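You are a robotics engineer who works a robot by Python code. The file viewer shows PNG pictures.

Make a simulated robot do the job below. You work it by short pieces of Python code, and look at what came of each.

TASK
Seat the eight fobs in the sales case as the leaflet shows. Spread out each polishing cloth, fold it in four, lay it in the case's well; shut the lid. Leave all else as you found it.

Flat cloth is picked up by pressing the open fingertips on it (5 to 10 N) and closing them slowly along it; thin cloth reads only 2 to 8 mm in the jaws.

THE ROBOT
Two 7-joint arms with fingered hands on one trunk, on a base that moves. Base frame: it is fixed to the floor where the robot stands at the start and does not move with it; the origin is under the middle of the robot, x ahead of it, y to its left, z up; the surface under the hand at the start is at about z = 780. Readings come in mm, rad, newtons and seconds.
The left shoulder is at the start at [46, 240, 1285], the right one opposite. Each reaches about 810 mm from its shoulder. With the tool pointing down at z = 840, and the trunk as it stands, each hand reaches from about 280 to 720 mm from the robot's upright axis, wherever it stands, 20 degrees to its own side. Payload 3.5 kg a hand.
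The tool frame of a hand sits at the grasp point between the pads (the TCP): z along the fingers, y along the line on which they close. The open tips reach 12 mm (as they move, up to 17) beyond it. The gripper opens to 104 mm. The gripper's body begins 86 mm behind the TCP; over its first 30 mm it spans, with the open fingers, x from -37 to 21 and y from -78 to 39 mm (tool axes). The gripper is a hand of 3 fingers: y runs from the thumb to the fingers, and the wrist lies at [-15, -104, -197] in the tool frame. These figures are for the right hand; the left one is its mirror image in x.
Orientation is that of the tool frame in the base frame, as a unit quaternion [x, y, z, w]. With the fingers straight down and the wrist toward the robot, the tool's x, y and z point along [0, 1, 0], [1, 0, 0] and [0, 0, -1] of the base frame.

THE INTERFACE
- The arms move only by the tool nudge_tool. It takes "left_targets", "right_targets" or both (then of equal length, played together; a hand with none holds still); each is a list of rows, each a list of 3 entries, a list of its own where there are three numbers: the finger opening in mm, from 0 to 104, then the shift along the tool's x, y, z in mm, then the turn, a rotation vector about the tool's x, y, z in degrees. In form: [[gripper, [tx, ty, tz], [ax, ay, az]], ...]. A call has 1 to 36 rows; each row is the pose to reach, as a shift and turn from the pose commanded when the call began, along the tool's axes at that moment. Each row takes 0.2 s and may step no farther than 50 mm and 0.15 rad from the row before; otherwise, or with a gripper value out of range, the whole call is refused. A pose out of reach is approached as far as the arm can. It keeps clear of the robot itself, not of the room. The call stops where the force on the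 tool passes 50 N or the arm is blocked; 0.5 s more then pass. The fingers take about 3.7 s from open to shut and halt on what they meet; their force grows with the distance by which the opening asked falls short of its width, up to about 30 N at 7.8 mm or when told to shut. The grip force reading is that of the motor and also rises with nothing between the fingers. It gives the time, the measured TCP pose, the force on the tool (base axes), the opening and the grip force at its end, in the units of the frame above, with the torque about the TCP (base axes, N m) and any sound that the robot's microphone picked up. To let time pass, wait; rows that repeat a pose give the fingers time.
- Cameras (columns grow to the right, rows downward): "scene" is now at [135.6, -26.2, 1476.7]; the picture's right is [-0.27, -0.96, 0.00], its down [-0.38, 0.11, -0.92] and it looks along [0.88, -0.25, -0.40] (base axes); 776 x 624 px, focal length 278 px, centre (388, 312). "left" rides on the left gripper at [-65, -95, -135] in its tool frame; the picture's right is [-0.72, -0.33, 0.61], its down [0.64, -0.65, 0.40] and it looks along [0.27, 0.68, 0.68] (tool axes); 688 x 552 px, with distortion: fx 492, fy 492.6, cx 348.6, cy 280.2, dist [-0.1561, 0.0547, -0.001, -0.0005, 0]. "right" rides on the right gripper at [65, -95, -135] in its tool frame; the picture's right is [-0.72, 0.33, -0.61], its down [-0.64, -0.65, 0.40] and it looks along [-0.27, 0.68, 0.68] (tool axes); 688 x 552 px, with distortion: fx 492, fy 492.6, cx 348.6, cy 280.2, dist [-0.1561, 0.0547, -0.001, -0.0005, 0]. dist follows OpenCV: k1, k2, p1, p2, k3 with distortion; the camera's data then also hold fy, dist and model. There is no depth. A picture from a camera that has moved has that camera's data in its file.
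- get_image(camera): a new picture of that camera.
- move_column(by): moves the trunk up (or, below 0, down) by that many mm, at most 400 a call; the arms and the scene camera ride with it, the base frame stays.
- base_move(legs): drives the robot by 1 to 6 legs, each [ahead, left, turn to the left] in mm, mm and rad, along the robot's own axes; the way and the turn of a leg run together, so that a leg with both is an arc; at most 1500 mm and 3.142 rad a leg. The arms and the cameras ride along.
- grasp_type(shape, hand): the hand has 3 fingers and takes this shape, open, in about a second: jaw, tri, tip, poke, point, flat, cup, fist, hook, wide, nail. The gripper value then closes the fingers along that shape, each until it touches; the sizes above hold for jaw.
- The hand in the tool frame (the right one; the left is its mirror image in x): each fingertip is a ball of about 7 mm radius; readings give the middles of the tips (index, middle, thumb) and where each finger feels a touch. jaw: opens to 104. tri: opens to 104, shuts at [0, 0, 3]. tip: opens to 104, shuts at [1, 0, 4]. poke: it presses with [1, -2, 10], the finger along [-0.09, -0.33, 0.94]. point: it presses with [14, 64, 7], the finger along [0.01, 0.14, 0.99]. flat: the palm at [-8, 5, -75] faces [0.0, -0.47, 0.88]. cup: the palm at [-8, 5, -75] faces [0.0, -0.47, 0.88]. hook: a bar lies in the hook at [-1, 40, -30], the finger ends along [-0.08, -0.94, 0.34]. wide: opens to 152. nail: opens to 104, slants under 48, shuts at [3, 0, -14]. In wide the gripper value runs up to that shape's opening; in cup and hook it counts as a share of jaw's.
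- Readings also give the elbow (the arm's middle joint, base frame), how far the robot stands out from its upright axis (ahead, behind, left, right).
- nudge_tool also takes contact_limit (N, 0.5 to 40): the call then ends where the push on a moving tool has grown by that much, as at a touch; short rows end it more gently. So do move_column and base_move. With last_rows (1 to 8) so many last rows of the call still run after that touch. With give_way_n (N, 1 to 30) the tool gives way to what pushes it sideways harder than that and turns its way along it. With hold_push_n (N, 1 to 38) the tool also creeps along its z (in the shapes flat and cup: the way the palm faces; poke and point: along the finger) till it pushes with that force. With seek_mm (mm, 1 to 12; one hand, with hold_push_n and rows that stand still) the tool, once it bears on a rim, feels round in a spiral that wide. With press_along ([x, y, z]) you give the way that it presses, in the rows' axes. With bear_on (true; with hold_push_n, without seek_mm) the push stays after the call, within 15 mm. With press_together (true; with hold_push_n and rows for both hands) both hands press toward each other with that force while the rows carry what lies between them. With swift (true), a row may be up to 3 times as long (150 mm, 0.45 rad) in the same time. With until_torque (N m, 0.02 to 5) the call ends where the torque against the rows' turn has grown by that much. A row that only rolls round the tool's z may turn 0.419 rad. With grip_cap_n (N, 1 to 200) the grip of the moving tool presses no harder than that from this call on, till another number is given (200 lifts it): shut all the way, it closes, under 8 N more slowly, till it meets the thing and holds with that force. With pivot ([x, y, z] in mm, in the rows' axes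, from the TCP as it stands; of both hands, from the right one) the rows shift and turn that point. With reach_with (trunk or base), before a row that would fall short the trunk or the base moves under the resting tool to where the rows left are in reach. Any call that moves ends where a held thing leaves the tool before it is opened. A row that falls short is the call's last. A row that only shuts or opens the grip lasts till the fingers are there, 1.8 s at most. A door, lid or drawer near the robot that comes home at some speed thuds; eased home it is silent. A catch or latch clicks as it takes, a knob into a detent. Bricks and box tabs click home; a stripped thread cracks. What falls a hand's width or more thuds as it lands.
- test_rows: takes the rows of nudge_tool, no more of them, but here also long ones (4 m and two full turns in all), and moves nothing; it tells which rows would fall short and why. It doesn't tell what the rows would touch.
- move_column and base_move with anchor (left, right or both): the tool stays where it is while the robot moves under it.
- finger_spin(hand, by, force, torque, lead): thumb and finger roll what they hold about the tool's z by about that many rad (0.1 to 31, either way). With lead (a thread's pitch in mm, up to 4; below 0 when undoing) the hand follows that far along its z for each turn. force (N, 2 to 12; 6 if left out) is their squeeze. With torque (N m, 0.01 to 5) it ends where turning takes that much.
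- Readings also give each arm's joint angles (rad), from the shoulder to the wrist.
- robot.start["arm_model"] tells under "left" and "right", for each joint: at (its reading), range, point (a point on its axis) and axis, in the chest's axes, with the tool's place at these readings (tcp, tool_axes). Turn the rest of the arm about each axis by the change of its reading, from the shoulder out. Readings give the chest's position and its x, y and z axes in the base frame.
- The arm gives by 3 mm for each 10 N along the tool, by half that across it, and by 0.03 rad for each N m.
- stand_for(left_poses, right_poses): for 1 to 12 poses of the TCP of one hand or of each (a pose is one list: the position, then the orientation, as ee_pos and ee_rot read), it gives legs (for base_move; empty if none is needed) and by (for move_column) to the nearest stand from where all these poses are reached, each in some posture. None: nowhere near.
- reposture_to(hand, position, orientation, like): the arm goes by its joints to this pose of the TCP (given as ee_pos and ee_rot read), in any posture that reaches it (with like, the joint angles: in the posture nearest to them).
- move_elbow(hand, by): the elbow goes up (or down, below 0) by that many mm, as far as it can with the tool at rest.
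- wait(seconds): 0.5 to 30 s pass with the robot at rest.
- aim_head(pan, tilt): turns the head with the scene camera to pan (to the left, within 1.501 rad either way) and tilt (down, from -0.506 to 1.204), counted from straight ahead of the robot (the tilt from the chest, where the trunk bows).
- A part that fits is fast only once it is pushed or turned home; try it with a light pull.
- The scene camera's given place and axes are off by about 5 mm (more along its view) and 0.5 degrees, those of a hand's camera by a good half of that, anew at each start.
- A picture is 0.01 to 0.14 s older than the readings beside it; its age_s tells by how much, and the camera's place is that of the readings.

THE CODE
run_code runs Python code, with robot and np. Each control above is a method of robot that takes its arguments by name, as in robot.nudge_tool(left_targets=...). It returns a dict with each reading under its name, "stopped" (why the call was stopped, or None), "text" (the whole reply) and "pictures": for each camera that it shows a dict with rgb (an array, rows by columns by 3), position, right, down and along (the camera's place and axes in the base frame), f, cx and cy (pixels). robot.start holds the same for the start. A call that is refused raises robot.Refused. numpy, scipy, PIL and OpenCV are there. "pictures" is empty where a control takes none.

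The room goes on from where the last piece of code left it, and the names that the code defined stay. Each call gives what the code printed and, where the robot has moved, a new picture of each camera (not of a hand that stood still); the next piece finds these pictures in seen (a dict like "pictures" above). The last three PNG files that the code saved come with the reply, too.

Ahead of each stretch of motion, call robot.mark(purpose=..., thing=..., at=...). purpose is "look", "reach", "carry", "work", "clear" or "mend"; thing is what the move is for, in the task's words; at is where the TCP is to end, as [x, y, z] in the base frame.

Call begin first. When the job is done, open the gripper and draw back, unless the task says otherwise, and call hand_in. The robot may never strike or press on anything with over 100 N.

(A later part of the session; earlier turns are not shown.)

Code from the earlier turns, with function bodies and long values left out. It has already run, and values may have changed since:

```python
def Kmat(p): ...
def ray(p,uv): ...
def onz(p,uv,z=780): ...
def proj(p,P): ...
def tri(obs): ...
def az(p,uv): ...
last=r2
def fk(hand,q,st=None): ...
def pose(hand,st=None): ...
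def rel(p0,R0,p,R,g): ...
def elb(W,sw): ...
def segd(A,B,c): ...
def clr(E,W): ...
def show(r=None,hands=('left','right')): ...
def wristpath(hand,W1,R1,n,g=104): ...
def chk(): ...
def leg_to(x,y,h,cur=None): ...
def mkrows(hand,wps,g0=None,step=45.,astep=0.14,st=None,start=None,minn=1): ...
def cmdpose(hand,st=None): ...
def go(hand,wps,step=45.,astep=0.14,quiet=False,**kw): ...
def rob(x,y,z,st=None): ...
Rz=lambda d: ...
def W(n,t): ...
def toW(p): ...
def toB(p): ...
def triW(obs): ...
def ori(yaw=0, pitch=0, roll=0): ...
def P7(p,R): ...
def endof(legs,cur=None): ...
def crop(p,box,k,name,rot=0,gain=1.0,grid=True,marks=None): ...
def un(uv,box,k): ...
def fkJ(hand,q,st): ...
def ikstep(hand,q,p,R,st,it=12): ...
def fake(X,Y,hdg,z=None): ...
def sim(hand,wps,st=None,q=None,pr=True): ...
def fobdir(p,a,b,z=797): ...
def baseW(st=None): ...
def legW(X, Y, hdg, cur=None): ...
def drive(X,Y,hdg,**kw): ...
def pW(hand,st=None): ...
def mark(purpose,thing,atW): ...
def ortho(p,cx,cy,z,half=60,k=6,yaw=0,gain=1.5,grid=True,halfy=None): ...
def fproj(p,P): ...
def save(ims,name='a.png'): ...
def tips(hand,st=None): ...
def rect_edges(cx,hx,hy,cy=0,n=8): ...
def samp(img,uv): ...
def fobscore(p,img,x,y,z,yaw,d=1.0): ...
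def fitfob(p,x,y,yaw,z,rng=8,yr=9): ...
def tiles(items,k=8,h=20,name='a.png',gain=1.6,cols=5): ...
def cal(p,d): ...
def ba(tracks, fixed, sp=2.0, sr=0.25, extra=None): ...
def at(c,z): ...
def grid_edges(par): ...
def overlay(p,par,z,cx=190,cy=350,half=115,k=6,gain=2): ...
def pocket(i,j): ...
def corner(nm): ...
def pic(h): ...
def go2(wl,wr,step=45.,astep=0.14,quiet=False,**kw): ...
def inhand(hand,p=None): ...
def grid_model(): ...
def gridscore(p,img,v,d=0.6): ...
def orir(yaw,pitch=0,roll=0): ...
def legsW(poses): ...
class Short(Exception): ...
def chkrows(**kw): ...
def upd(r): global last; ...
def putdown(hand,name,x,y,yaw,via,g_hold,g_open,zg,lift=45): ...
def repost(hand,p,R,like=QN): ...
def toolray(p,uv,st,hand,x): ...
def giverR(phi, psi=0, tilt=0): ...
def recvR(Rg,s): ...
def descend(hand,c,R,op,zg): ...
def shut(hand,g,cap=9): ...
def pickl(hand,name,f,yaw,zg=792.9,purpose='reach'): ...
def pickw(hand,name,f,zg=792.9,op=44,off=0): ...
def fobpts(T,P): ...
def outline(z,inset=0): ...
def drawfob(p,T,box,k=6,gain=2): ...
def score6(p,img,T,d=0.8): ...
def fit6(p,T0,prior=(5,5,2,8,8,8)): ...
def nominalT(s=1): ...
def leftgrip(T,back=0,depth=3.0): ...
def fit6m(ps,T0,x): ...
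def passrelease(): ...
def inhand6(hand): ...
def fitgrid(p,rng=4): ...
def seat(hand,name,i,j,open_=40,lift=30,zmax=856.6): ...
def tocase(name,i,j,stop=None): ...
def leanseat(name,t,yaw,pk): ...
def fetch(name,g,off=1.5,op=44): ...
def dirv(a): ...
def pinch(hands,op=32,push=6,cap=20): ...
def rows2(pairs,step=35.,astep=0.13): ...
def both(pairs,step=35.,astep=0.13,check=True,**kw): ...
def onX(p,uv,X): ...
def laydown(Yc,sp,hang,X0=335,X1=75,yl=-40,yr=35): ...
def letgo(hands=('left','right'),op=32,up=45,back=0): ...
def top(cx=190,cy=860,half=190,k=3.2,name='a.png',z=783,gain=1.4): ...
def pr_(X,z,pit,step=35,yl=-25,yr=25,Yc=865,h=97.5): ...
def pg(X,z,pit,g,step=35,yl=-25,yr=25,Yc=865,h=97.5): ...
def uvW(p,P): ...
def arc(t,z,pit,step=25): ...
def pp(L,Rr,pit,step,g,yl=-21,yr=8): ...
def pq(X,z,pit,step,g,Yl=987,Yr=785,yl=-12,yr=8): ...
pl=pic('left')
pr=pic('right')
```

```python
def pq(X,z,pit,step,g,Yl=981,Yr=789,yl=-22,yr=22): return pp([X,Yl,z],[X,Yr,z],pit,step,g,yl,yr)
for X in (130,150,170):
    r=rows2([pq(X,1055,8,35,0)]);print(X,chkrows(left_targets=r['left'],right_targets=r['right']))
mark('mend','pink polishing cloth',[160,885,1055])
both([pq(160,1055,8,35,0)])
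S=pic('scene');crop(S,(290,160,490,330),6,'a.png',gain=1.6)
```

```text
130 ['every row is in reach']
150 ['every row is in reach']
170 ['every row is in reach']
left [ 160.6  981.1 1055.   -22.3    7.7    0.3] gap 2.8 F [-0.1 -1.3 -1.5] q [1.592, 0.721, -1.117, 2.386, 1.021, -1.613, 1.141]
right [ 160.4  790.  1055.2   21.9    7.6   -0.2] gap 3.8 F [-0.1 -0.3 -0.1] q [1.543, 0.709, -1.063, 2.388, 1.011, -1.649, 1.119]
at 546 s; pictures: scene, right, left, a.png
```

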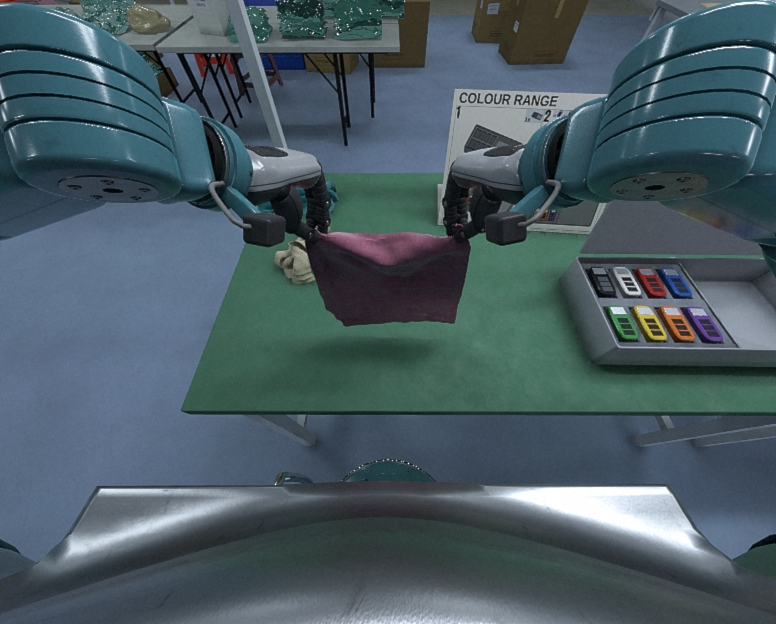

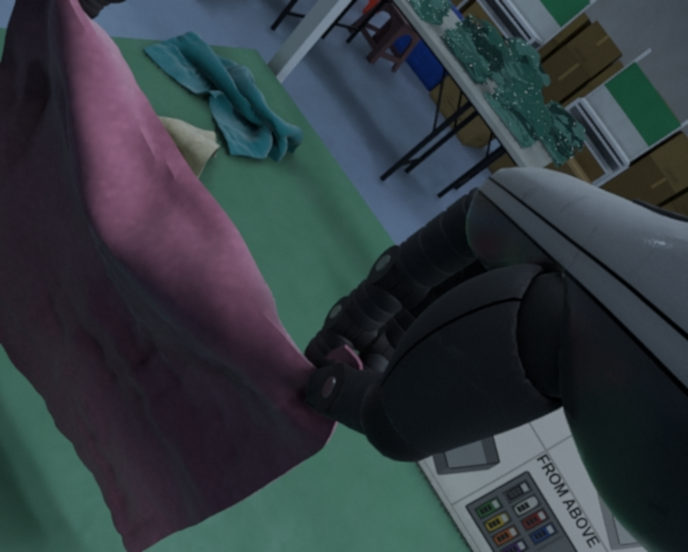

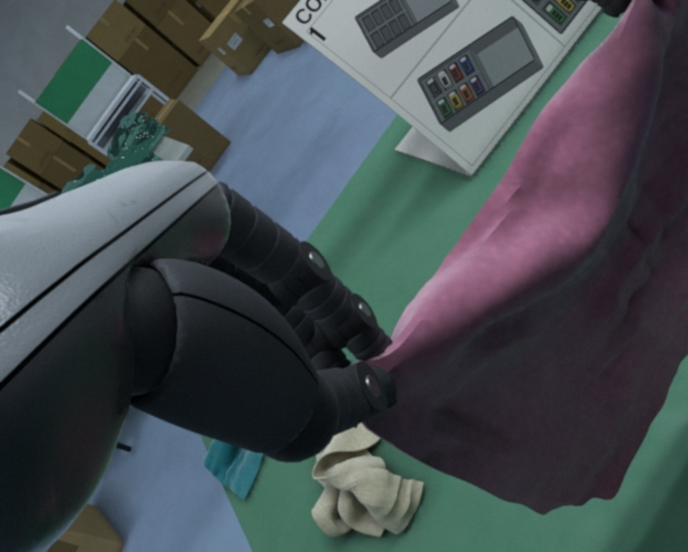

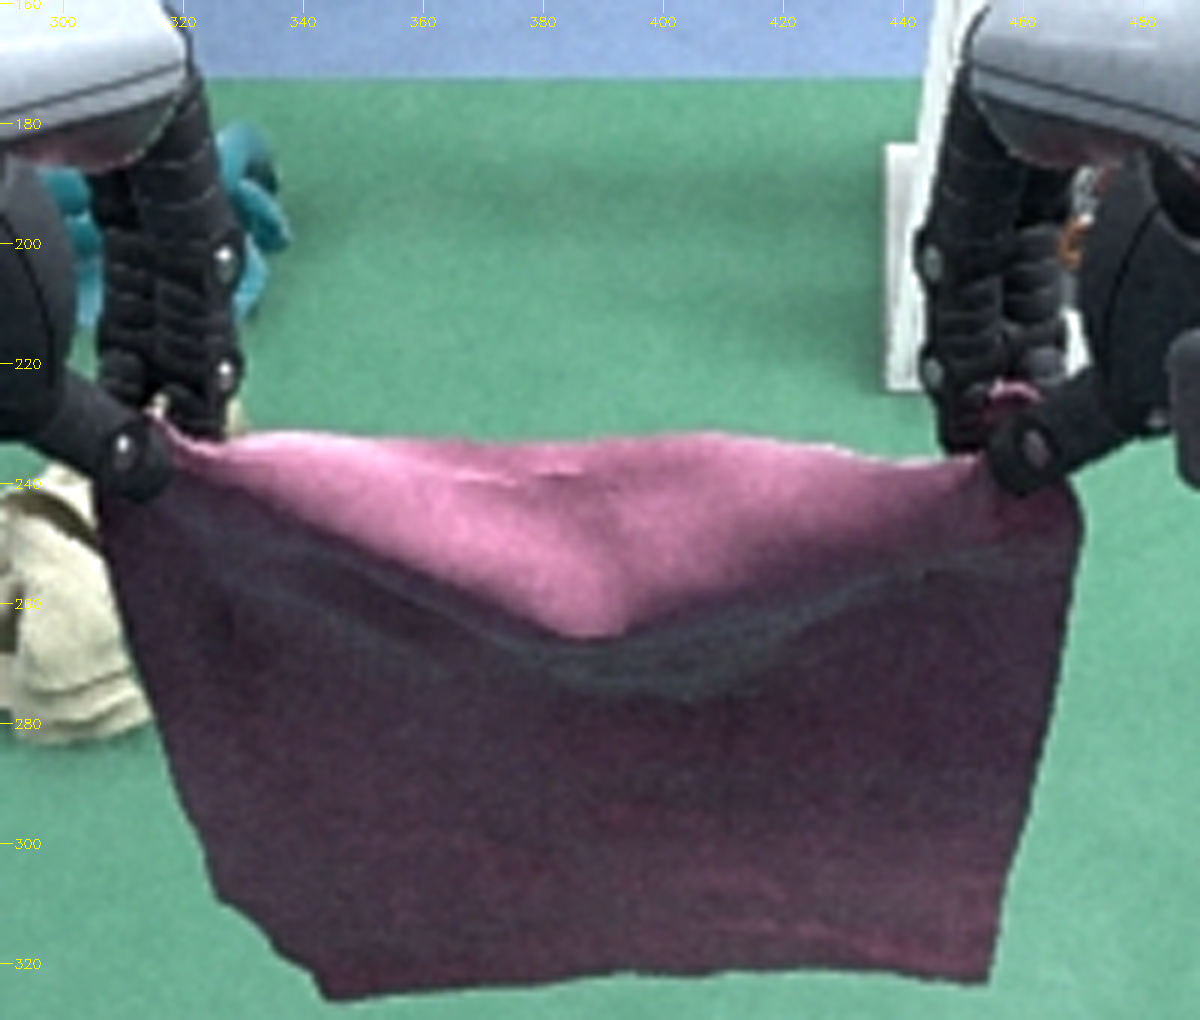

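```python
print(onX(S,(440,322),160),onX(S,(345,325),160))
def pq(X,z,pit,step,g,Yl=980,Yr=776,yl=-22,yr=22): return pp([X,Yl,z],[X,Yr,z],pit,step,g,yl,yr)
mark('mend','pink polishing cloth',[425,878,1045])
both([pq(425,1045,25,35,0)])
S=pic('scene');crop(S,(310,110,470,250),7,'a.png',gain=1.6)
```

```text
[160.  777.9 821.3] [160.  972.4 809.6]
left [ 425.2  980.3 1044.9  -21.8   25.1   -0.2] gap 2.4 F [-0.4 -1.8 -0.8] q [1.513, 0.517, -1.183, 1.463, 0.768, -0.881, 0.644]
right [ 425.1  776.4 1044.9   22.2   25.2    0.1] gap 3.5 F [-0.5 -0.8  0.9] q [1.466, 0.541, -1.11, 1.473, 0.785, -0.89, 0.569]
at 548 s; pictures: scene, right, left, a.png
```

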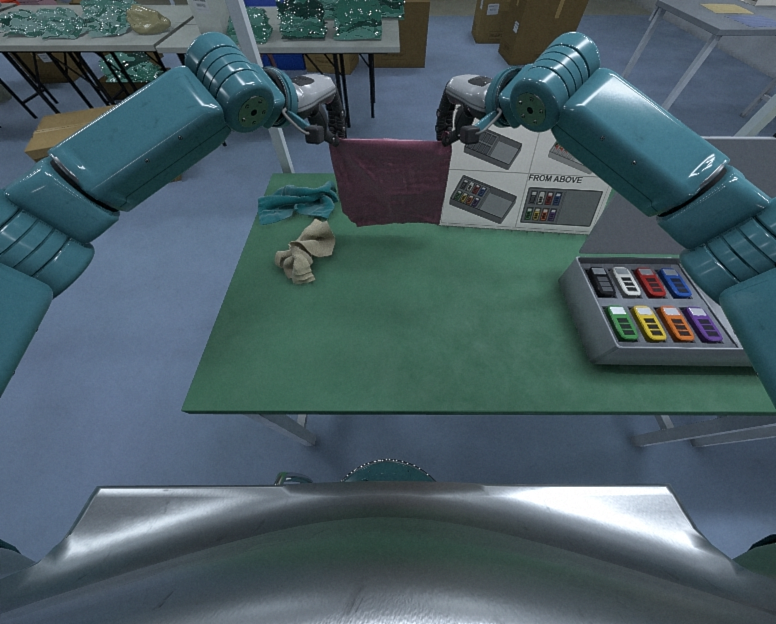

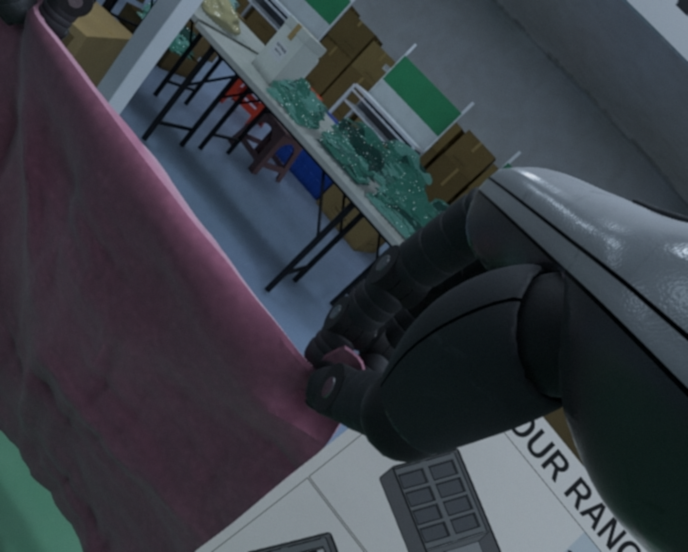

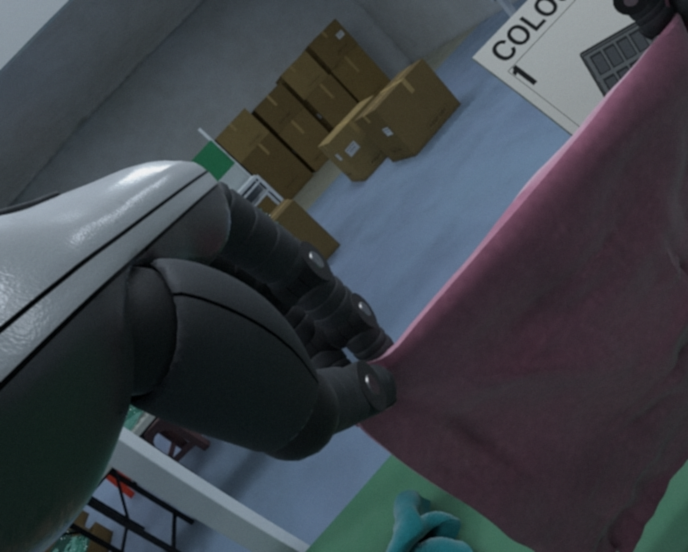

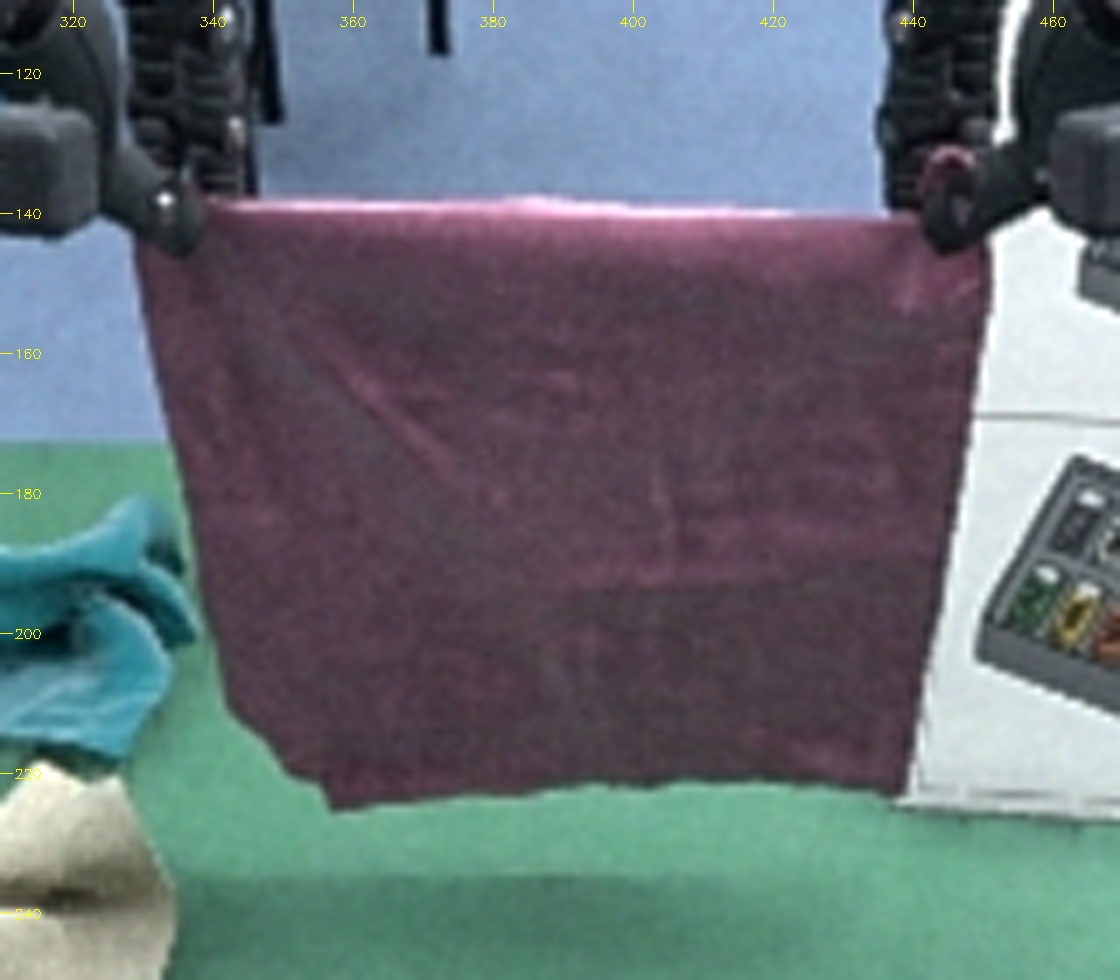

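```python
print(onX(S,(400,221),425),onX(S,(357,225),425))
mark('work','pink polishing cloth',[140,878,800])
both([pq(405,1030,25,14,0),pq(370,1012,25,16,0),pq(335,993,25,18,0),pq(170,825,28,22,0),pq(142,800,30,14,0)])
S=top(250,880,160,3.3)
```

```text
[425.  853.8 856.1] [425.  959.9 844.1]
left [142.  979.1 799.8 -21.8  30.1  -0.3] gap 1.8 F [ 0.5 -1.7 -0.5] q [0.579, 0.829, -1.358, 2.234, -0.567, -0.991, 1.391]
right [141.4 776.4 800.8  21.8  29.8   0.1] gap 2.8 F [-0.3  0.1  1.4] q [0.471, 0.869, -1.227, 2.255, -0.541, -0.925, 1.332]
at 553 s; pictures: scene, right, left, a.png
```

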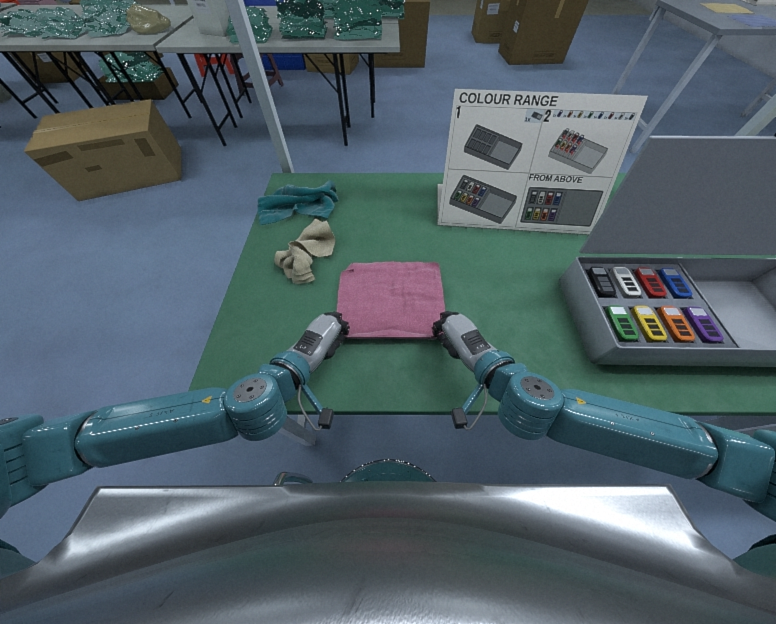

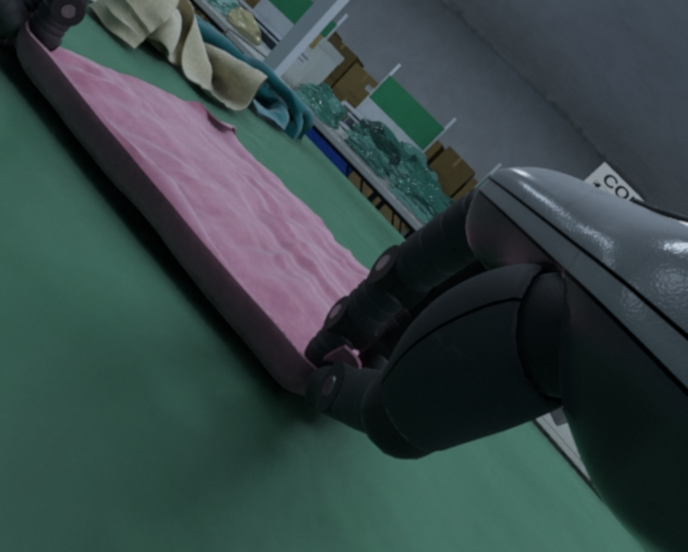

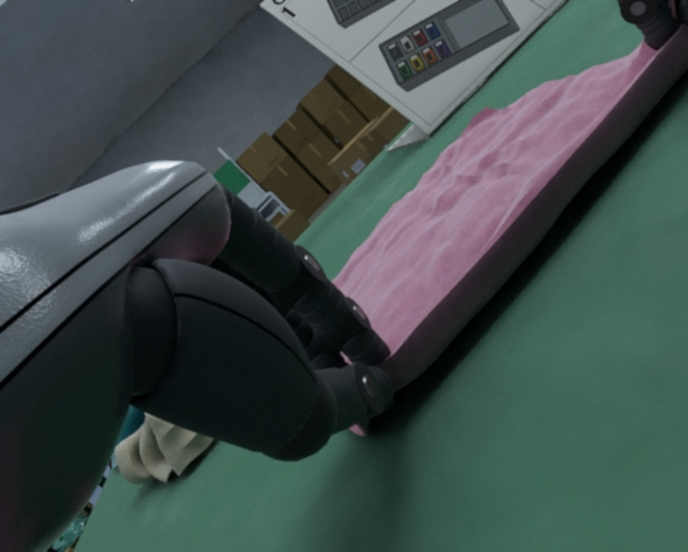

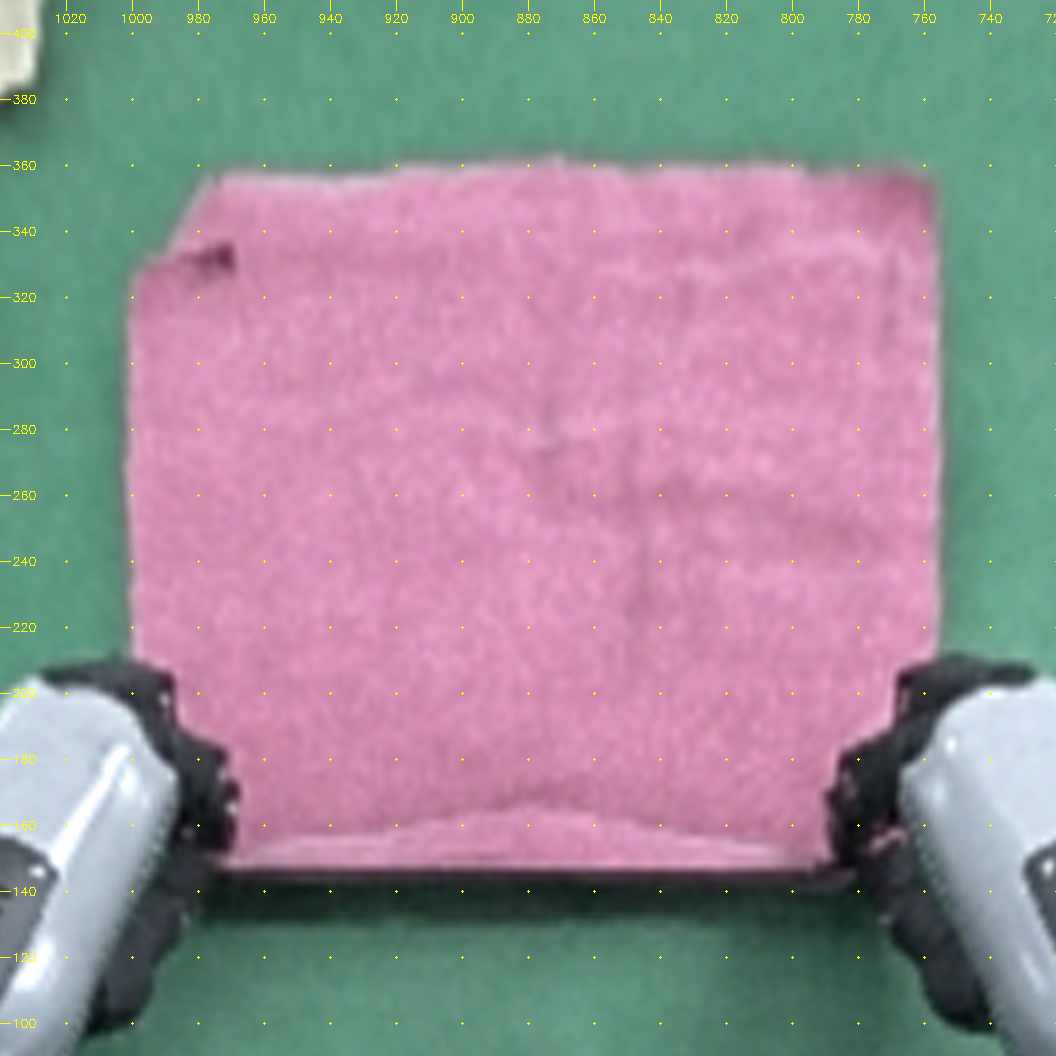

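```python
mark('clear','pink polishing cloth',[120,878,860])
both([pq(134,796,30,6,0),pq(134,796,30,6,20),pq(134,796,30,6,20),pq(106,797,28,10,20),pq(110,860,15,25,24)])
S=top(240,880,160,3.3)
```

```text
Traceback (most recent call last):
  File "code124", line 2, in <module>
    both([pq(134,796,30,6,0),pq(134,796,30,6,20),pq(134,796,30,6,20),pq(106,797,28,10,20),pq(110,860,15,25,24)])
    ~~~~^^^^^^^^^^^^^^^^^^^^^^^^^^^^^^^^^^^^^^^^^^^^^^^^^^^^^^^^^^^^^^^^^^^^^^^^^^^^^^^^^^^^^^^^^^^^^^^^^^^^^^^^
  File "code89", line 18, in both
    if c!=['every row is in reach']: raise Short(str(c))
                                     ^^^^^^^^^^^^^^^^^^^
Short: ['right hand would fall short: row 10 (row 10: joint 4 at its end (1 is at the shoulder); short by 7.0 mm and 0.017 rad; the last pose is in reach with the trunk moved by 50.0 mm; with reach_with the robot looks for a place from which the rows are in reach)']
at 553 s; pictures: scene
```

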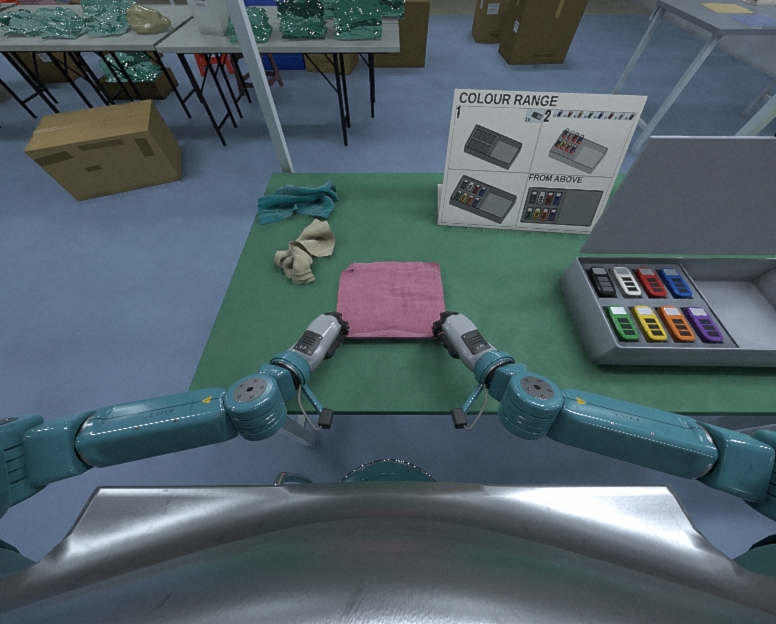

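```python
both([pq(134,796,30,6,0),pq(134,796,30,6,20),pq(134,796,30,6,20),pq(110,797,26,10,20),pq(122,835,14,20,20),pp([290,965,850],[235,800,850],0,40,20,-10,20)])
S=top(240,880,160,3.3)
pl=pic('left');pr=pic('right');save([ortho(pl,335,975,785,45,7,gain=1.6),ortho(pr,335,975,785,45,7,gain=1.6)],'b.png')
```

```text
left [289.8 964.9 851.  -10.3  -0.1   0.1] gap 19.6 F [-0.2 -0.4 -0.5] q [1.136, 0.445, -1.161, 1.702, 0.539, -1.351, 0.93]
right [234.8 799.9 850.   20.2   0.1  -0.2] gap 21.3 F [-0.5  0.2 -0.1] q [1.047, 0.576, -1.14, 1.944, 0.567, -1.337, 0.843]
at 557 s; pictures: scene, right, left, a.png, b.png
```

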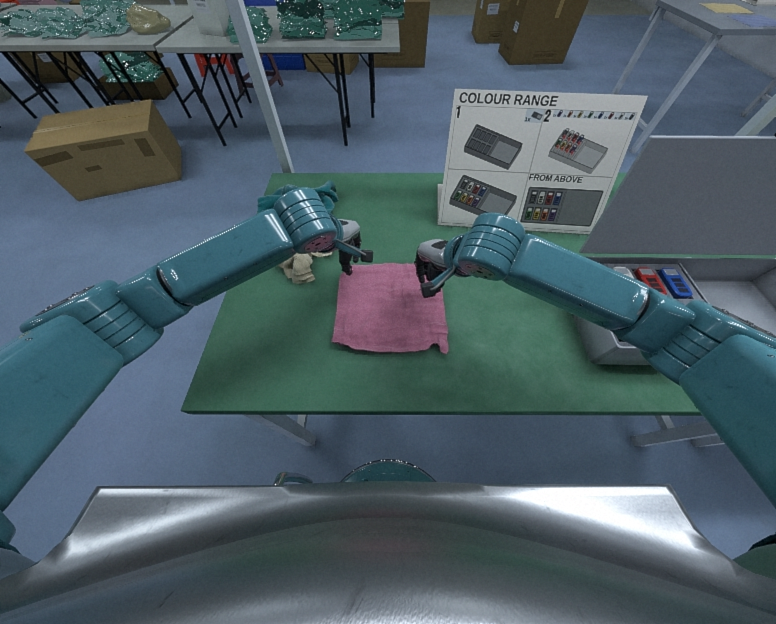

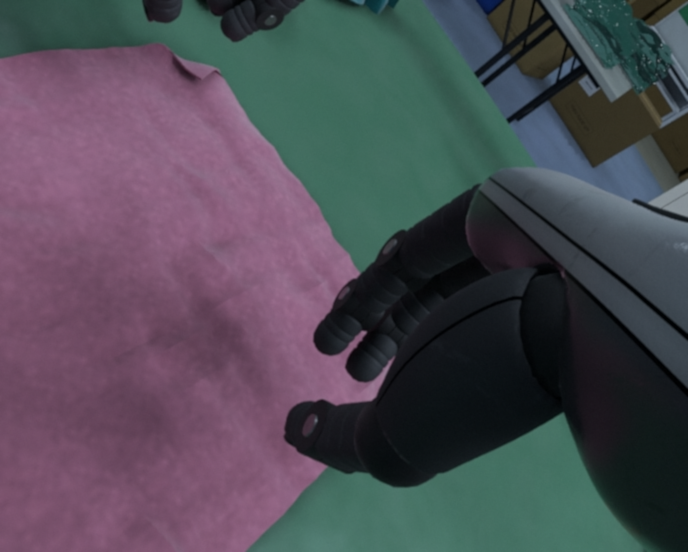

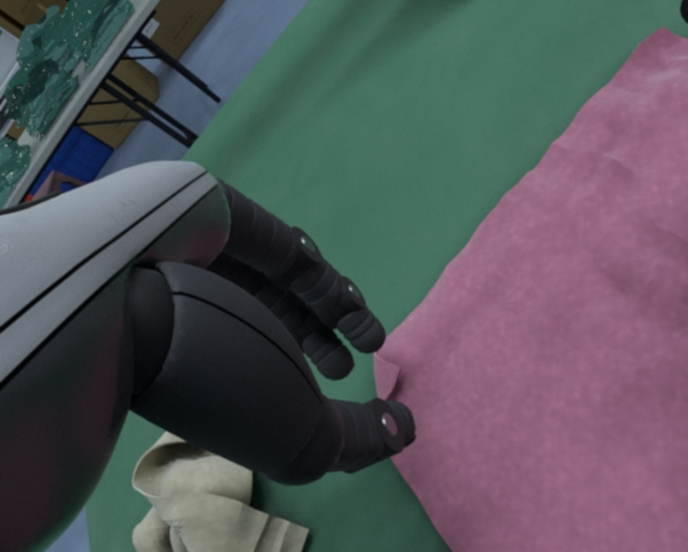

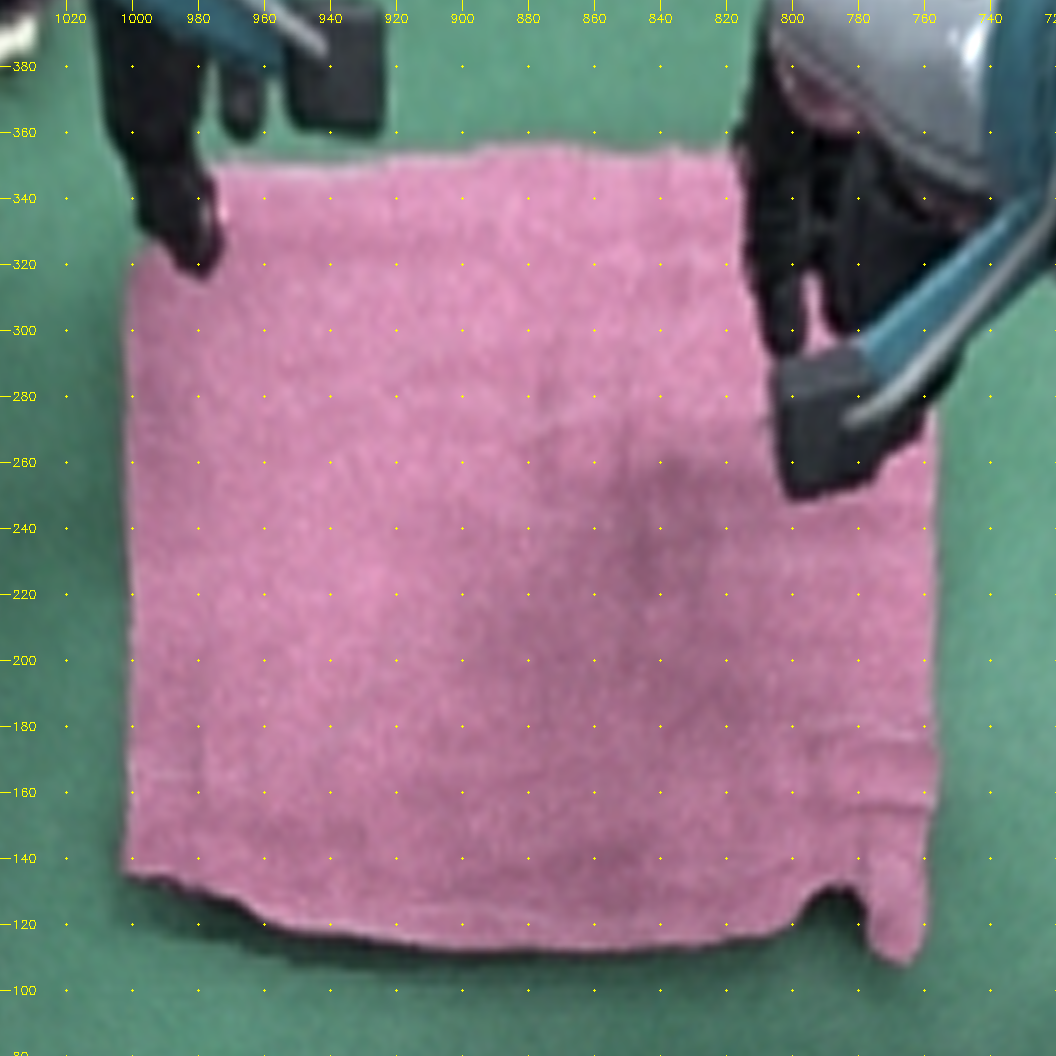

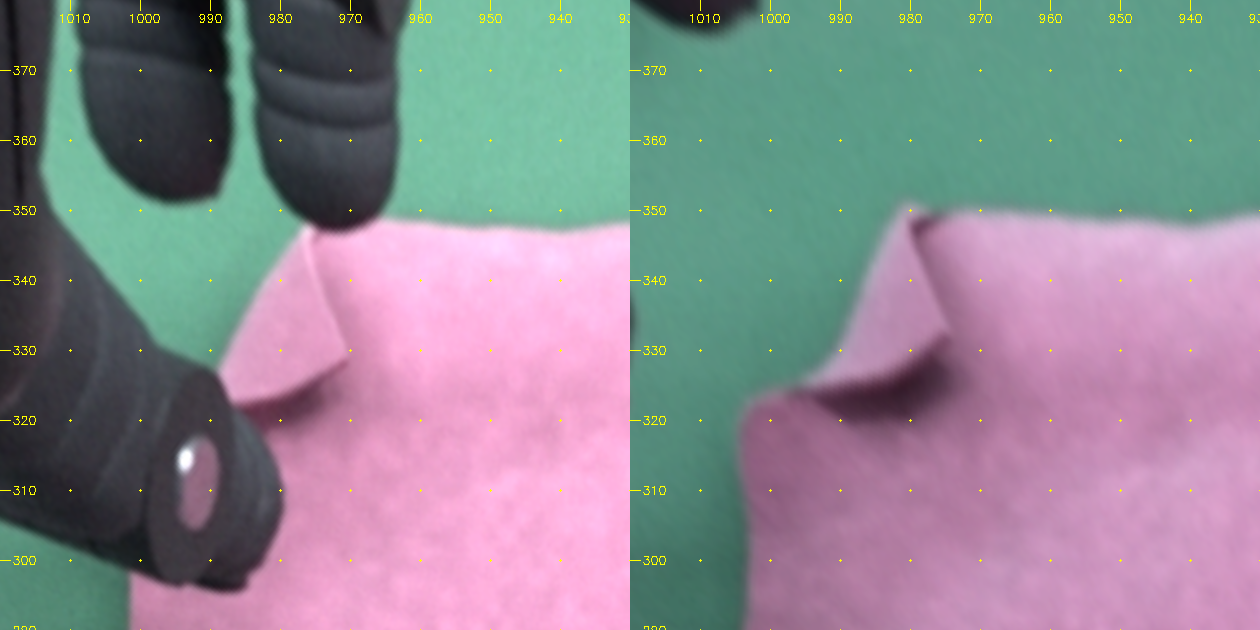

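```python
print('tip',triW([(pl,uvW(pl,[328.5,970.3,785])),(pr,uvW(pr,[332,974.5,785]))]))
Rl=ori(-10,15)
def thumb_at(P,R,op=20): return toB(P)-R.apply([0,-(op/2+8),3])
mark('work','pink polishing cloth',[231,780,794])
go2([(thumb_at([311,948,803],Rl),Rl,20)],[(toB([231,780,815]),ori(3,0),36),(toB([231,780,797]),None,36,9)],quiet=True)
upd(robot.nudge_tool(right_targets=[[36,[0,0,0],[0,0,0]]]*4,hold_push_n=6,bear_on=True));print(pW('right'),last['right_wrist_force'])
mark('work','pink polishing cloth',[375,1010,800])
go('left',[(thumb_at([313,951,789.3],Rl),Rl,20,7),(thumb_at([352,1005,789.3],Rl),Rl,20,7),(thumb_at([357,1011,825],Rl),Rl,20,18)],quiet=True)
print(pW('left'),pW('right'))
S=top(240,880,160,3.3)
pl=pic('left');pr=pic('right');save([ortho(pl,335,975,785,45,7,gain=1.6),ortho(pr,335,975,785,45,7,gain=1.6)],'b.png')
```

```text
tip (array([322.2, 967.8, 794.3]), [0.2, 0.2])
[231.5 780.8 793.5   2.9   0.1   0.4] [0.8, 1.0, 6.5]
[ 374.3 1008.3  831.9   -9.8   15.     0.1] [231.5 780.8 793.9   2.9   0.1   0.4]
at 563 s; pictures: scene, right, left, a.png, b.png
```

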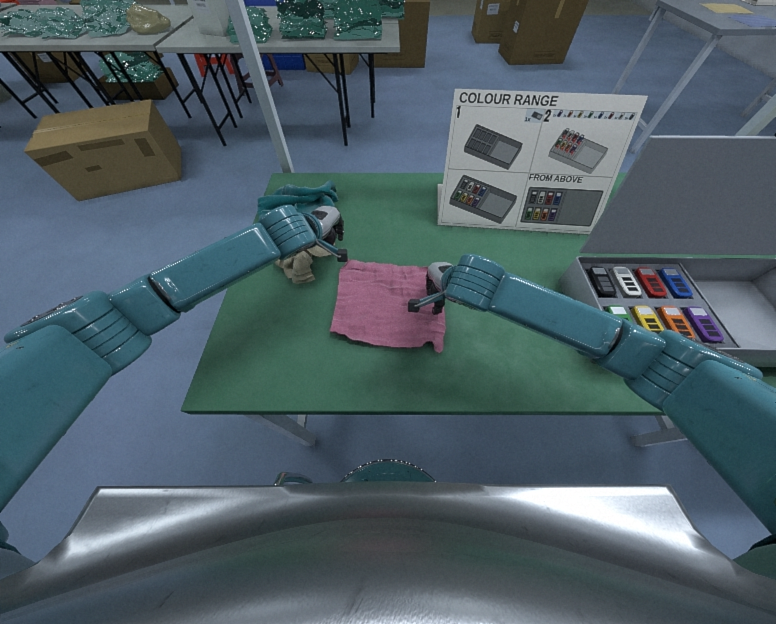

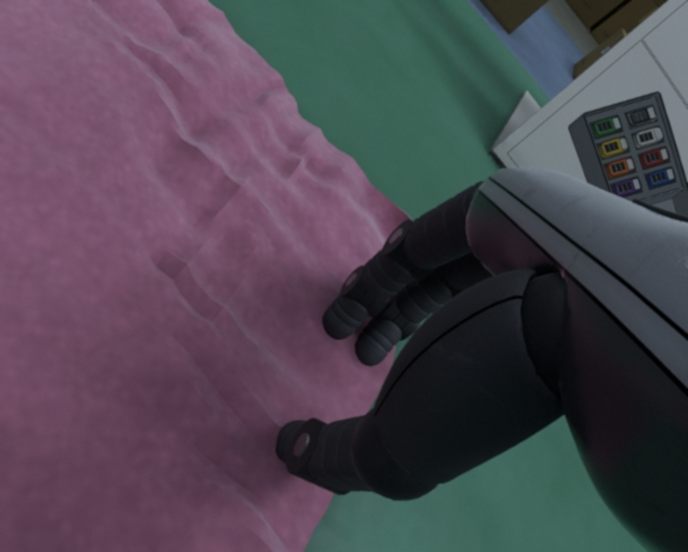

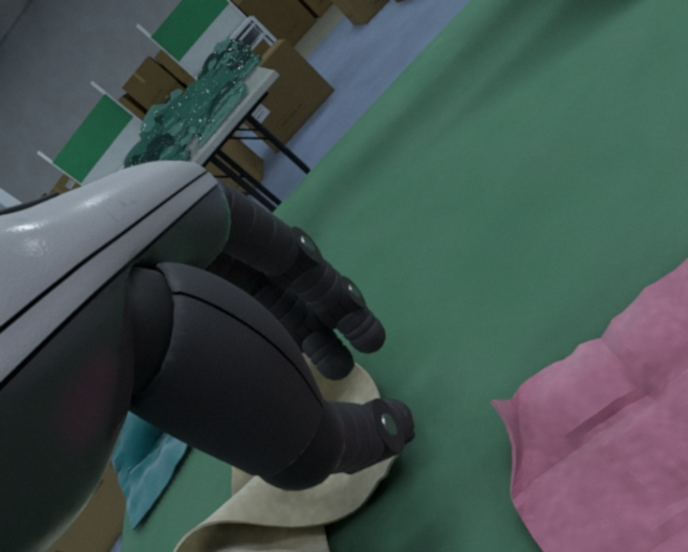

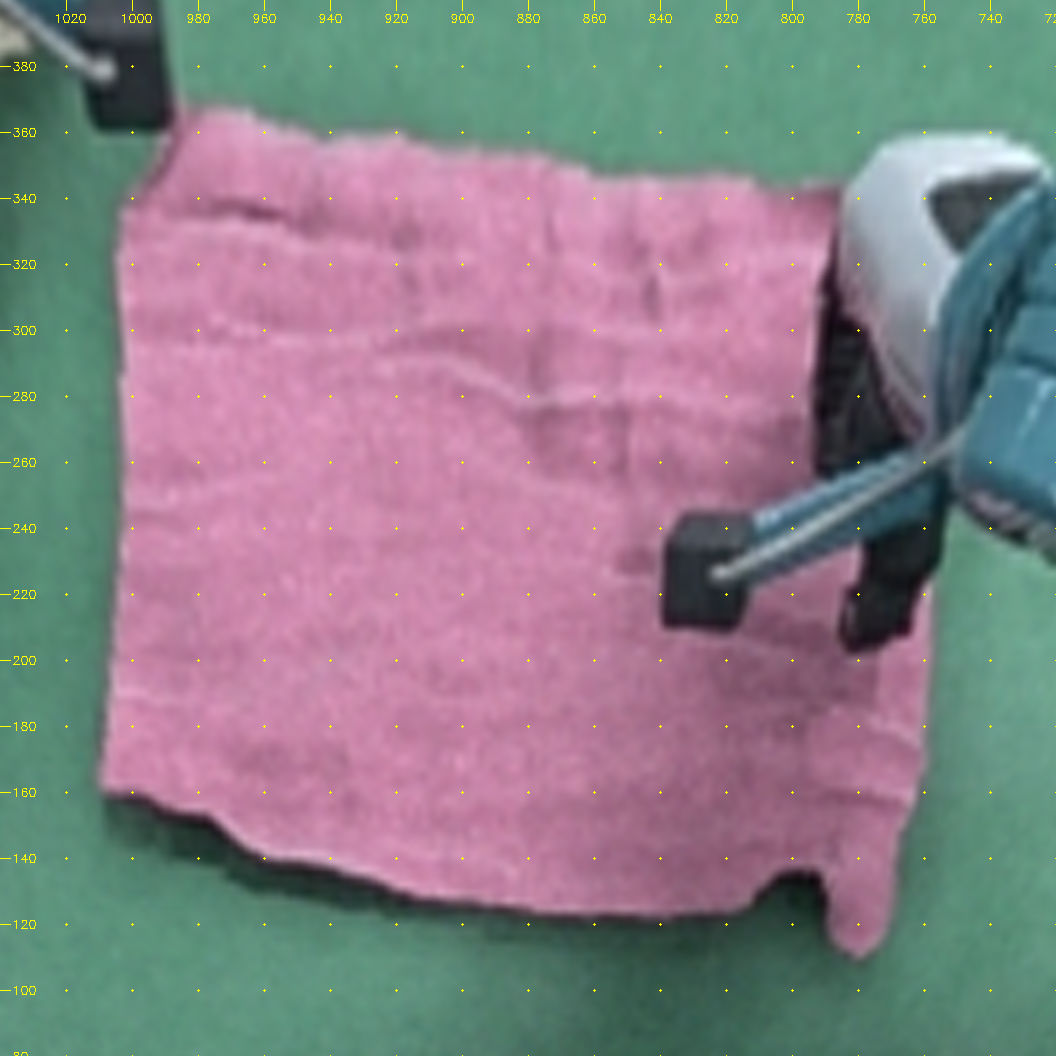

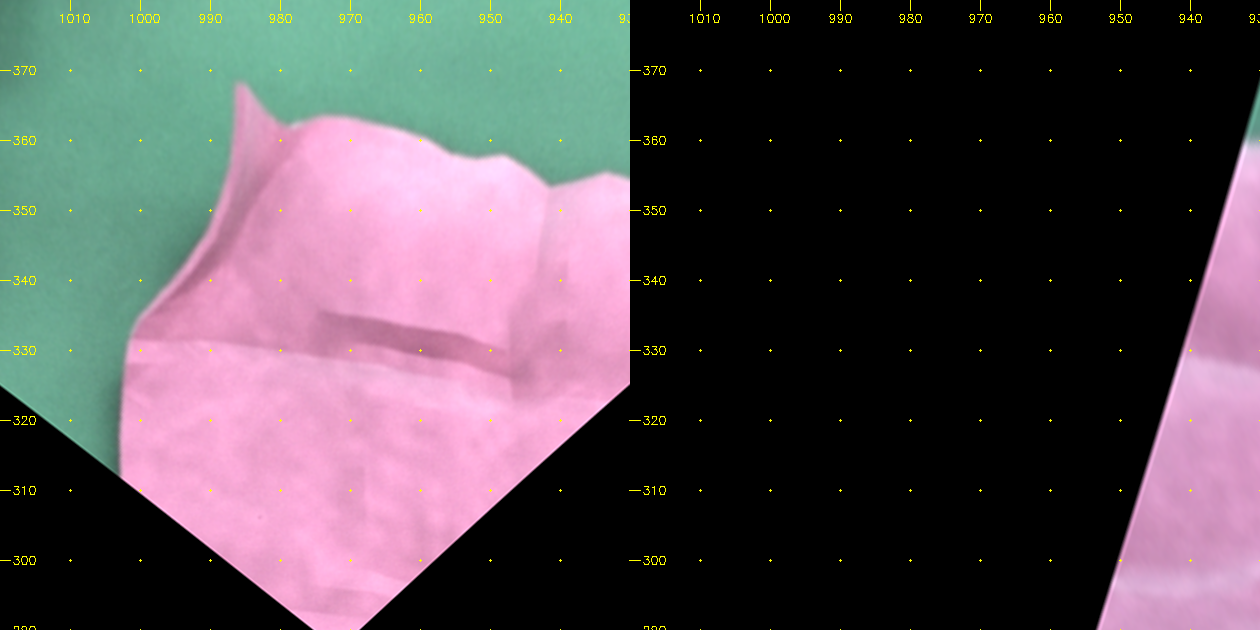

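```python
mark('reach','pink polishing cloth',[250,982,797])
go('left',[(toB([320,995,845]),ori(-11,6),36),(toB([250,982,820]),ori(-12,0),36),(toB([250,982,797]),None,36,11)],quiet=True)
mark('work','pink polishing cloth',[200,881,955])
pinch(['left','right'],36,7)
both([pp([248,981,815],[231,781,815],0,10,0,-12,3),pp([200,981,955],[198,780,955],0,30,0,-9,9)])
S=pic('scene');crop(S,(290,190,490,330),6,'a.png',gain=1.6)
```

```text
left [250.  981.9 791.1 -12.3   0.4  -0.3] gap 4.5 gf 19.8 F [-0.2, -1.0, 8.3] None
right [231.2 781.3 792.8   2.9   0.3   0.5] gap 3.1 gf 19.9 F [0.8, 0.2, 7.5] None
[]
left [200.7 981.1 951.2  -8.8  -0.2   0.1] gap 1.4 F [ 0.3 -0.9 -0.9] q [1.244, 0.567, -1.096, 2.171, 0.703, -1.726, 1.134]
right [198.6 779.3 951.2   9.1  -0.1  -0.2] gap 1.0 F [-0.5 -0.3 -0.3] q [1.14, 0.565, -0.972, 2.197, 0.663, -1.772, 1.04]
at 574 s; pictures: scene, right, left, a.png
```

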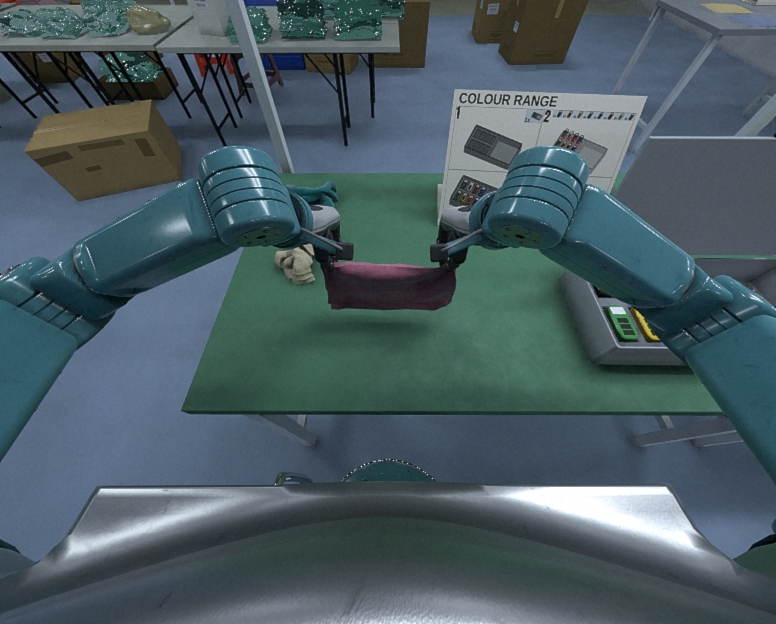

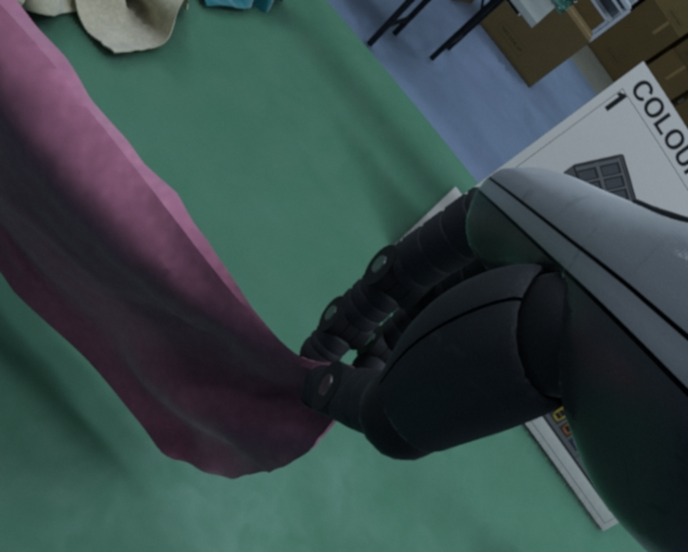

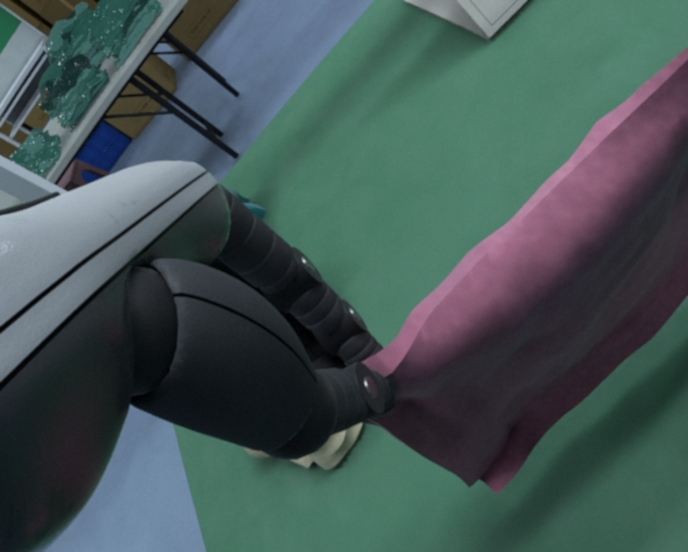

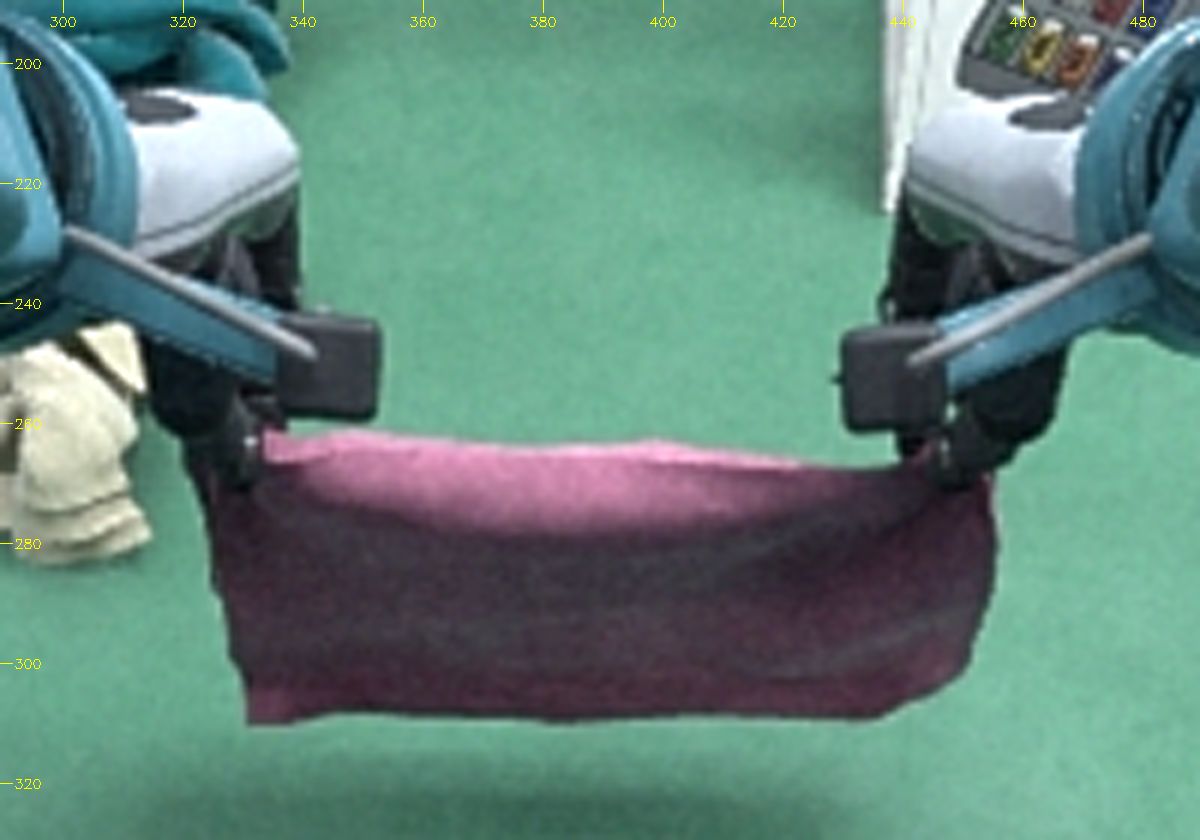

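```python
print(onX(S,(380,309),190))
def pq(X,z,pit,step,g,Yl=981,Yr=780,yl=-9,yr=9): return pp([X,Yl,z],[X,Yr,z],pit,step,g,yl,yr)
mark('work','pink polishing cloth',[298,880,802])
both([pq(150,940,0,20,0),pq(152,925,0,12,0),pq(178,906,0,14,0),pq(208,886,0,16,0),pq(278,815,0,20,0),pq(298,802,0,12,0)])
S=top(240,880,150,3.4)
```

```text
[190.  900.1 824. ]
left [297.8 980.5 801.9  -9.4  -0.1   0.1] gap 1.4 F [ 0.1 -1.1 -0.1] q [1.107, 0.469, -1.244, 1.606, 0.506, -1.199, 0.963]
right [297.3 779.9 801.6   9.1  -0.3  -0.2] gap 1.0 F [-0.6 -0.1 -0.1] q [1.011, 0.468, -1.105, 1.621, 0.464, -1.237, 0.866]
at 578 s; pictures: scene, right, left, a.png
```

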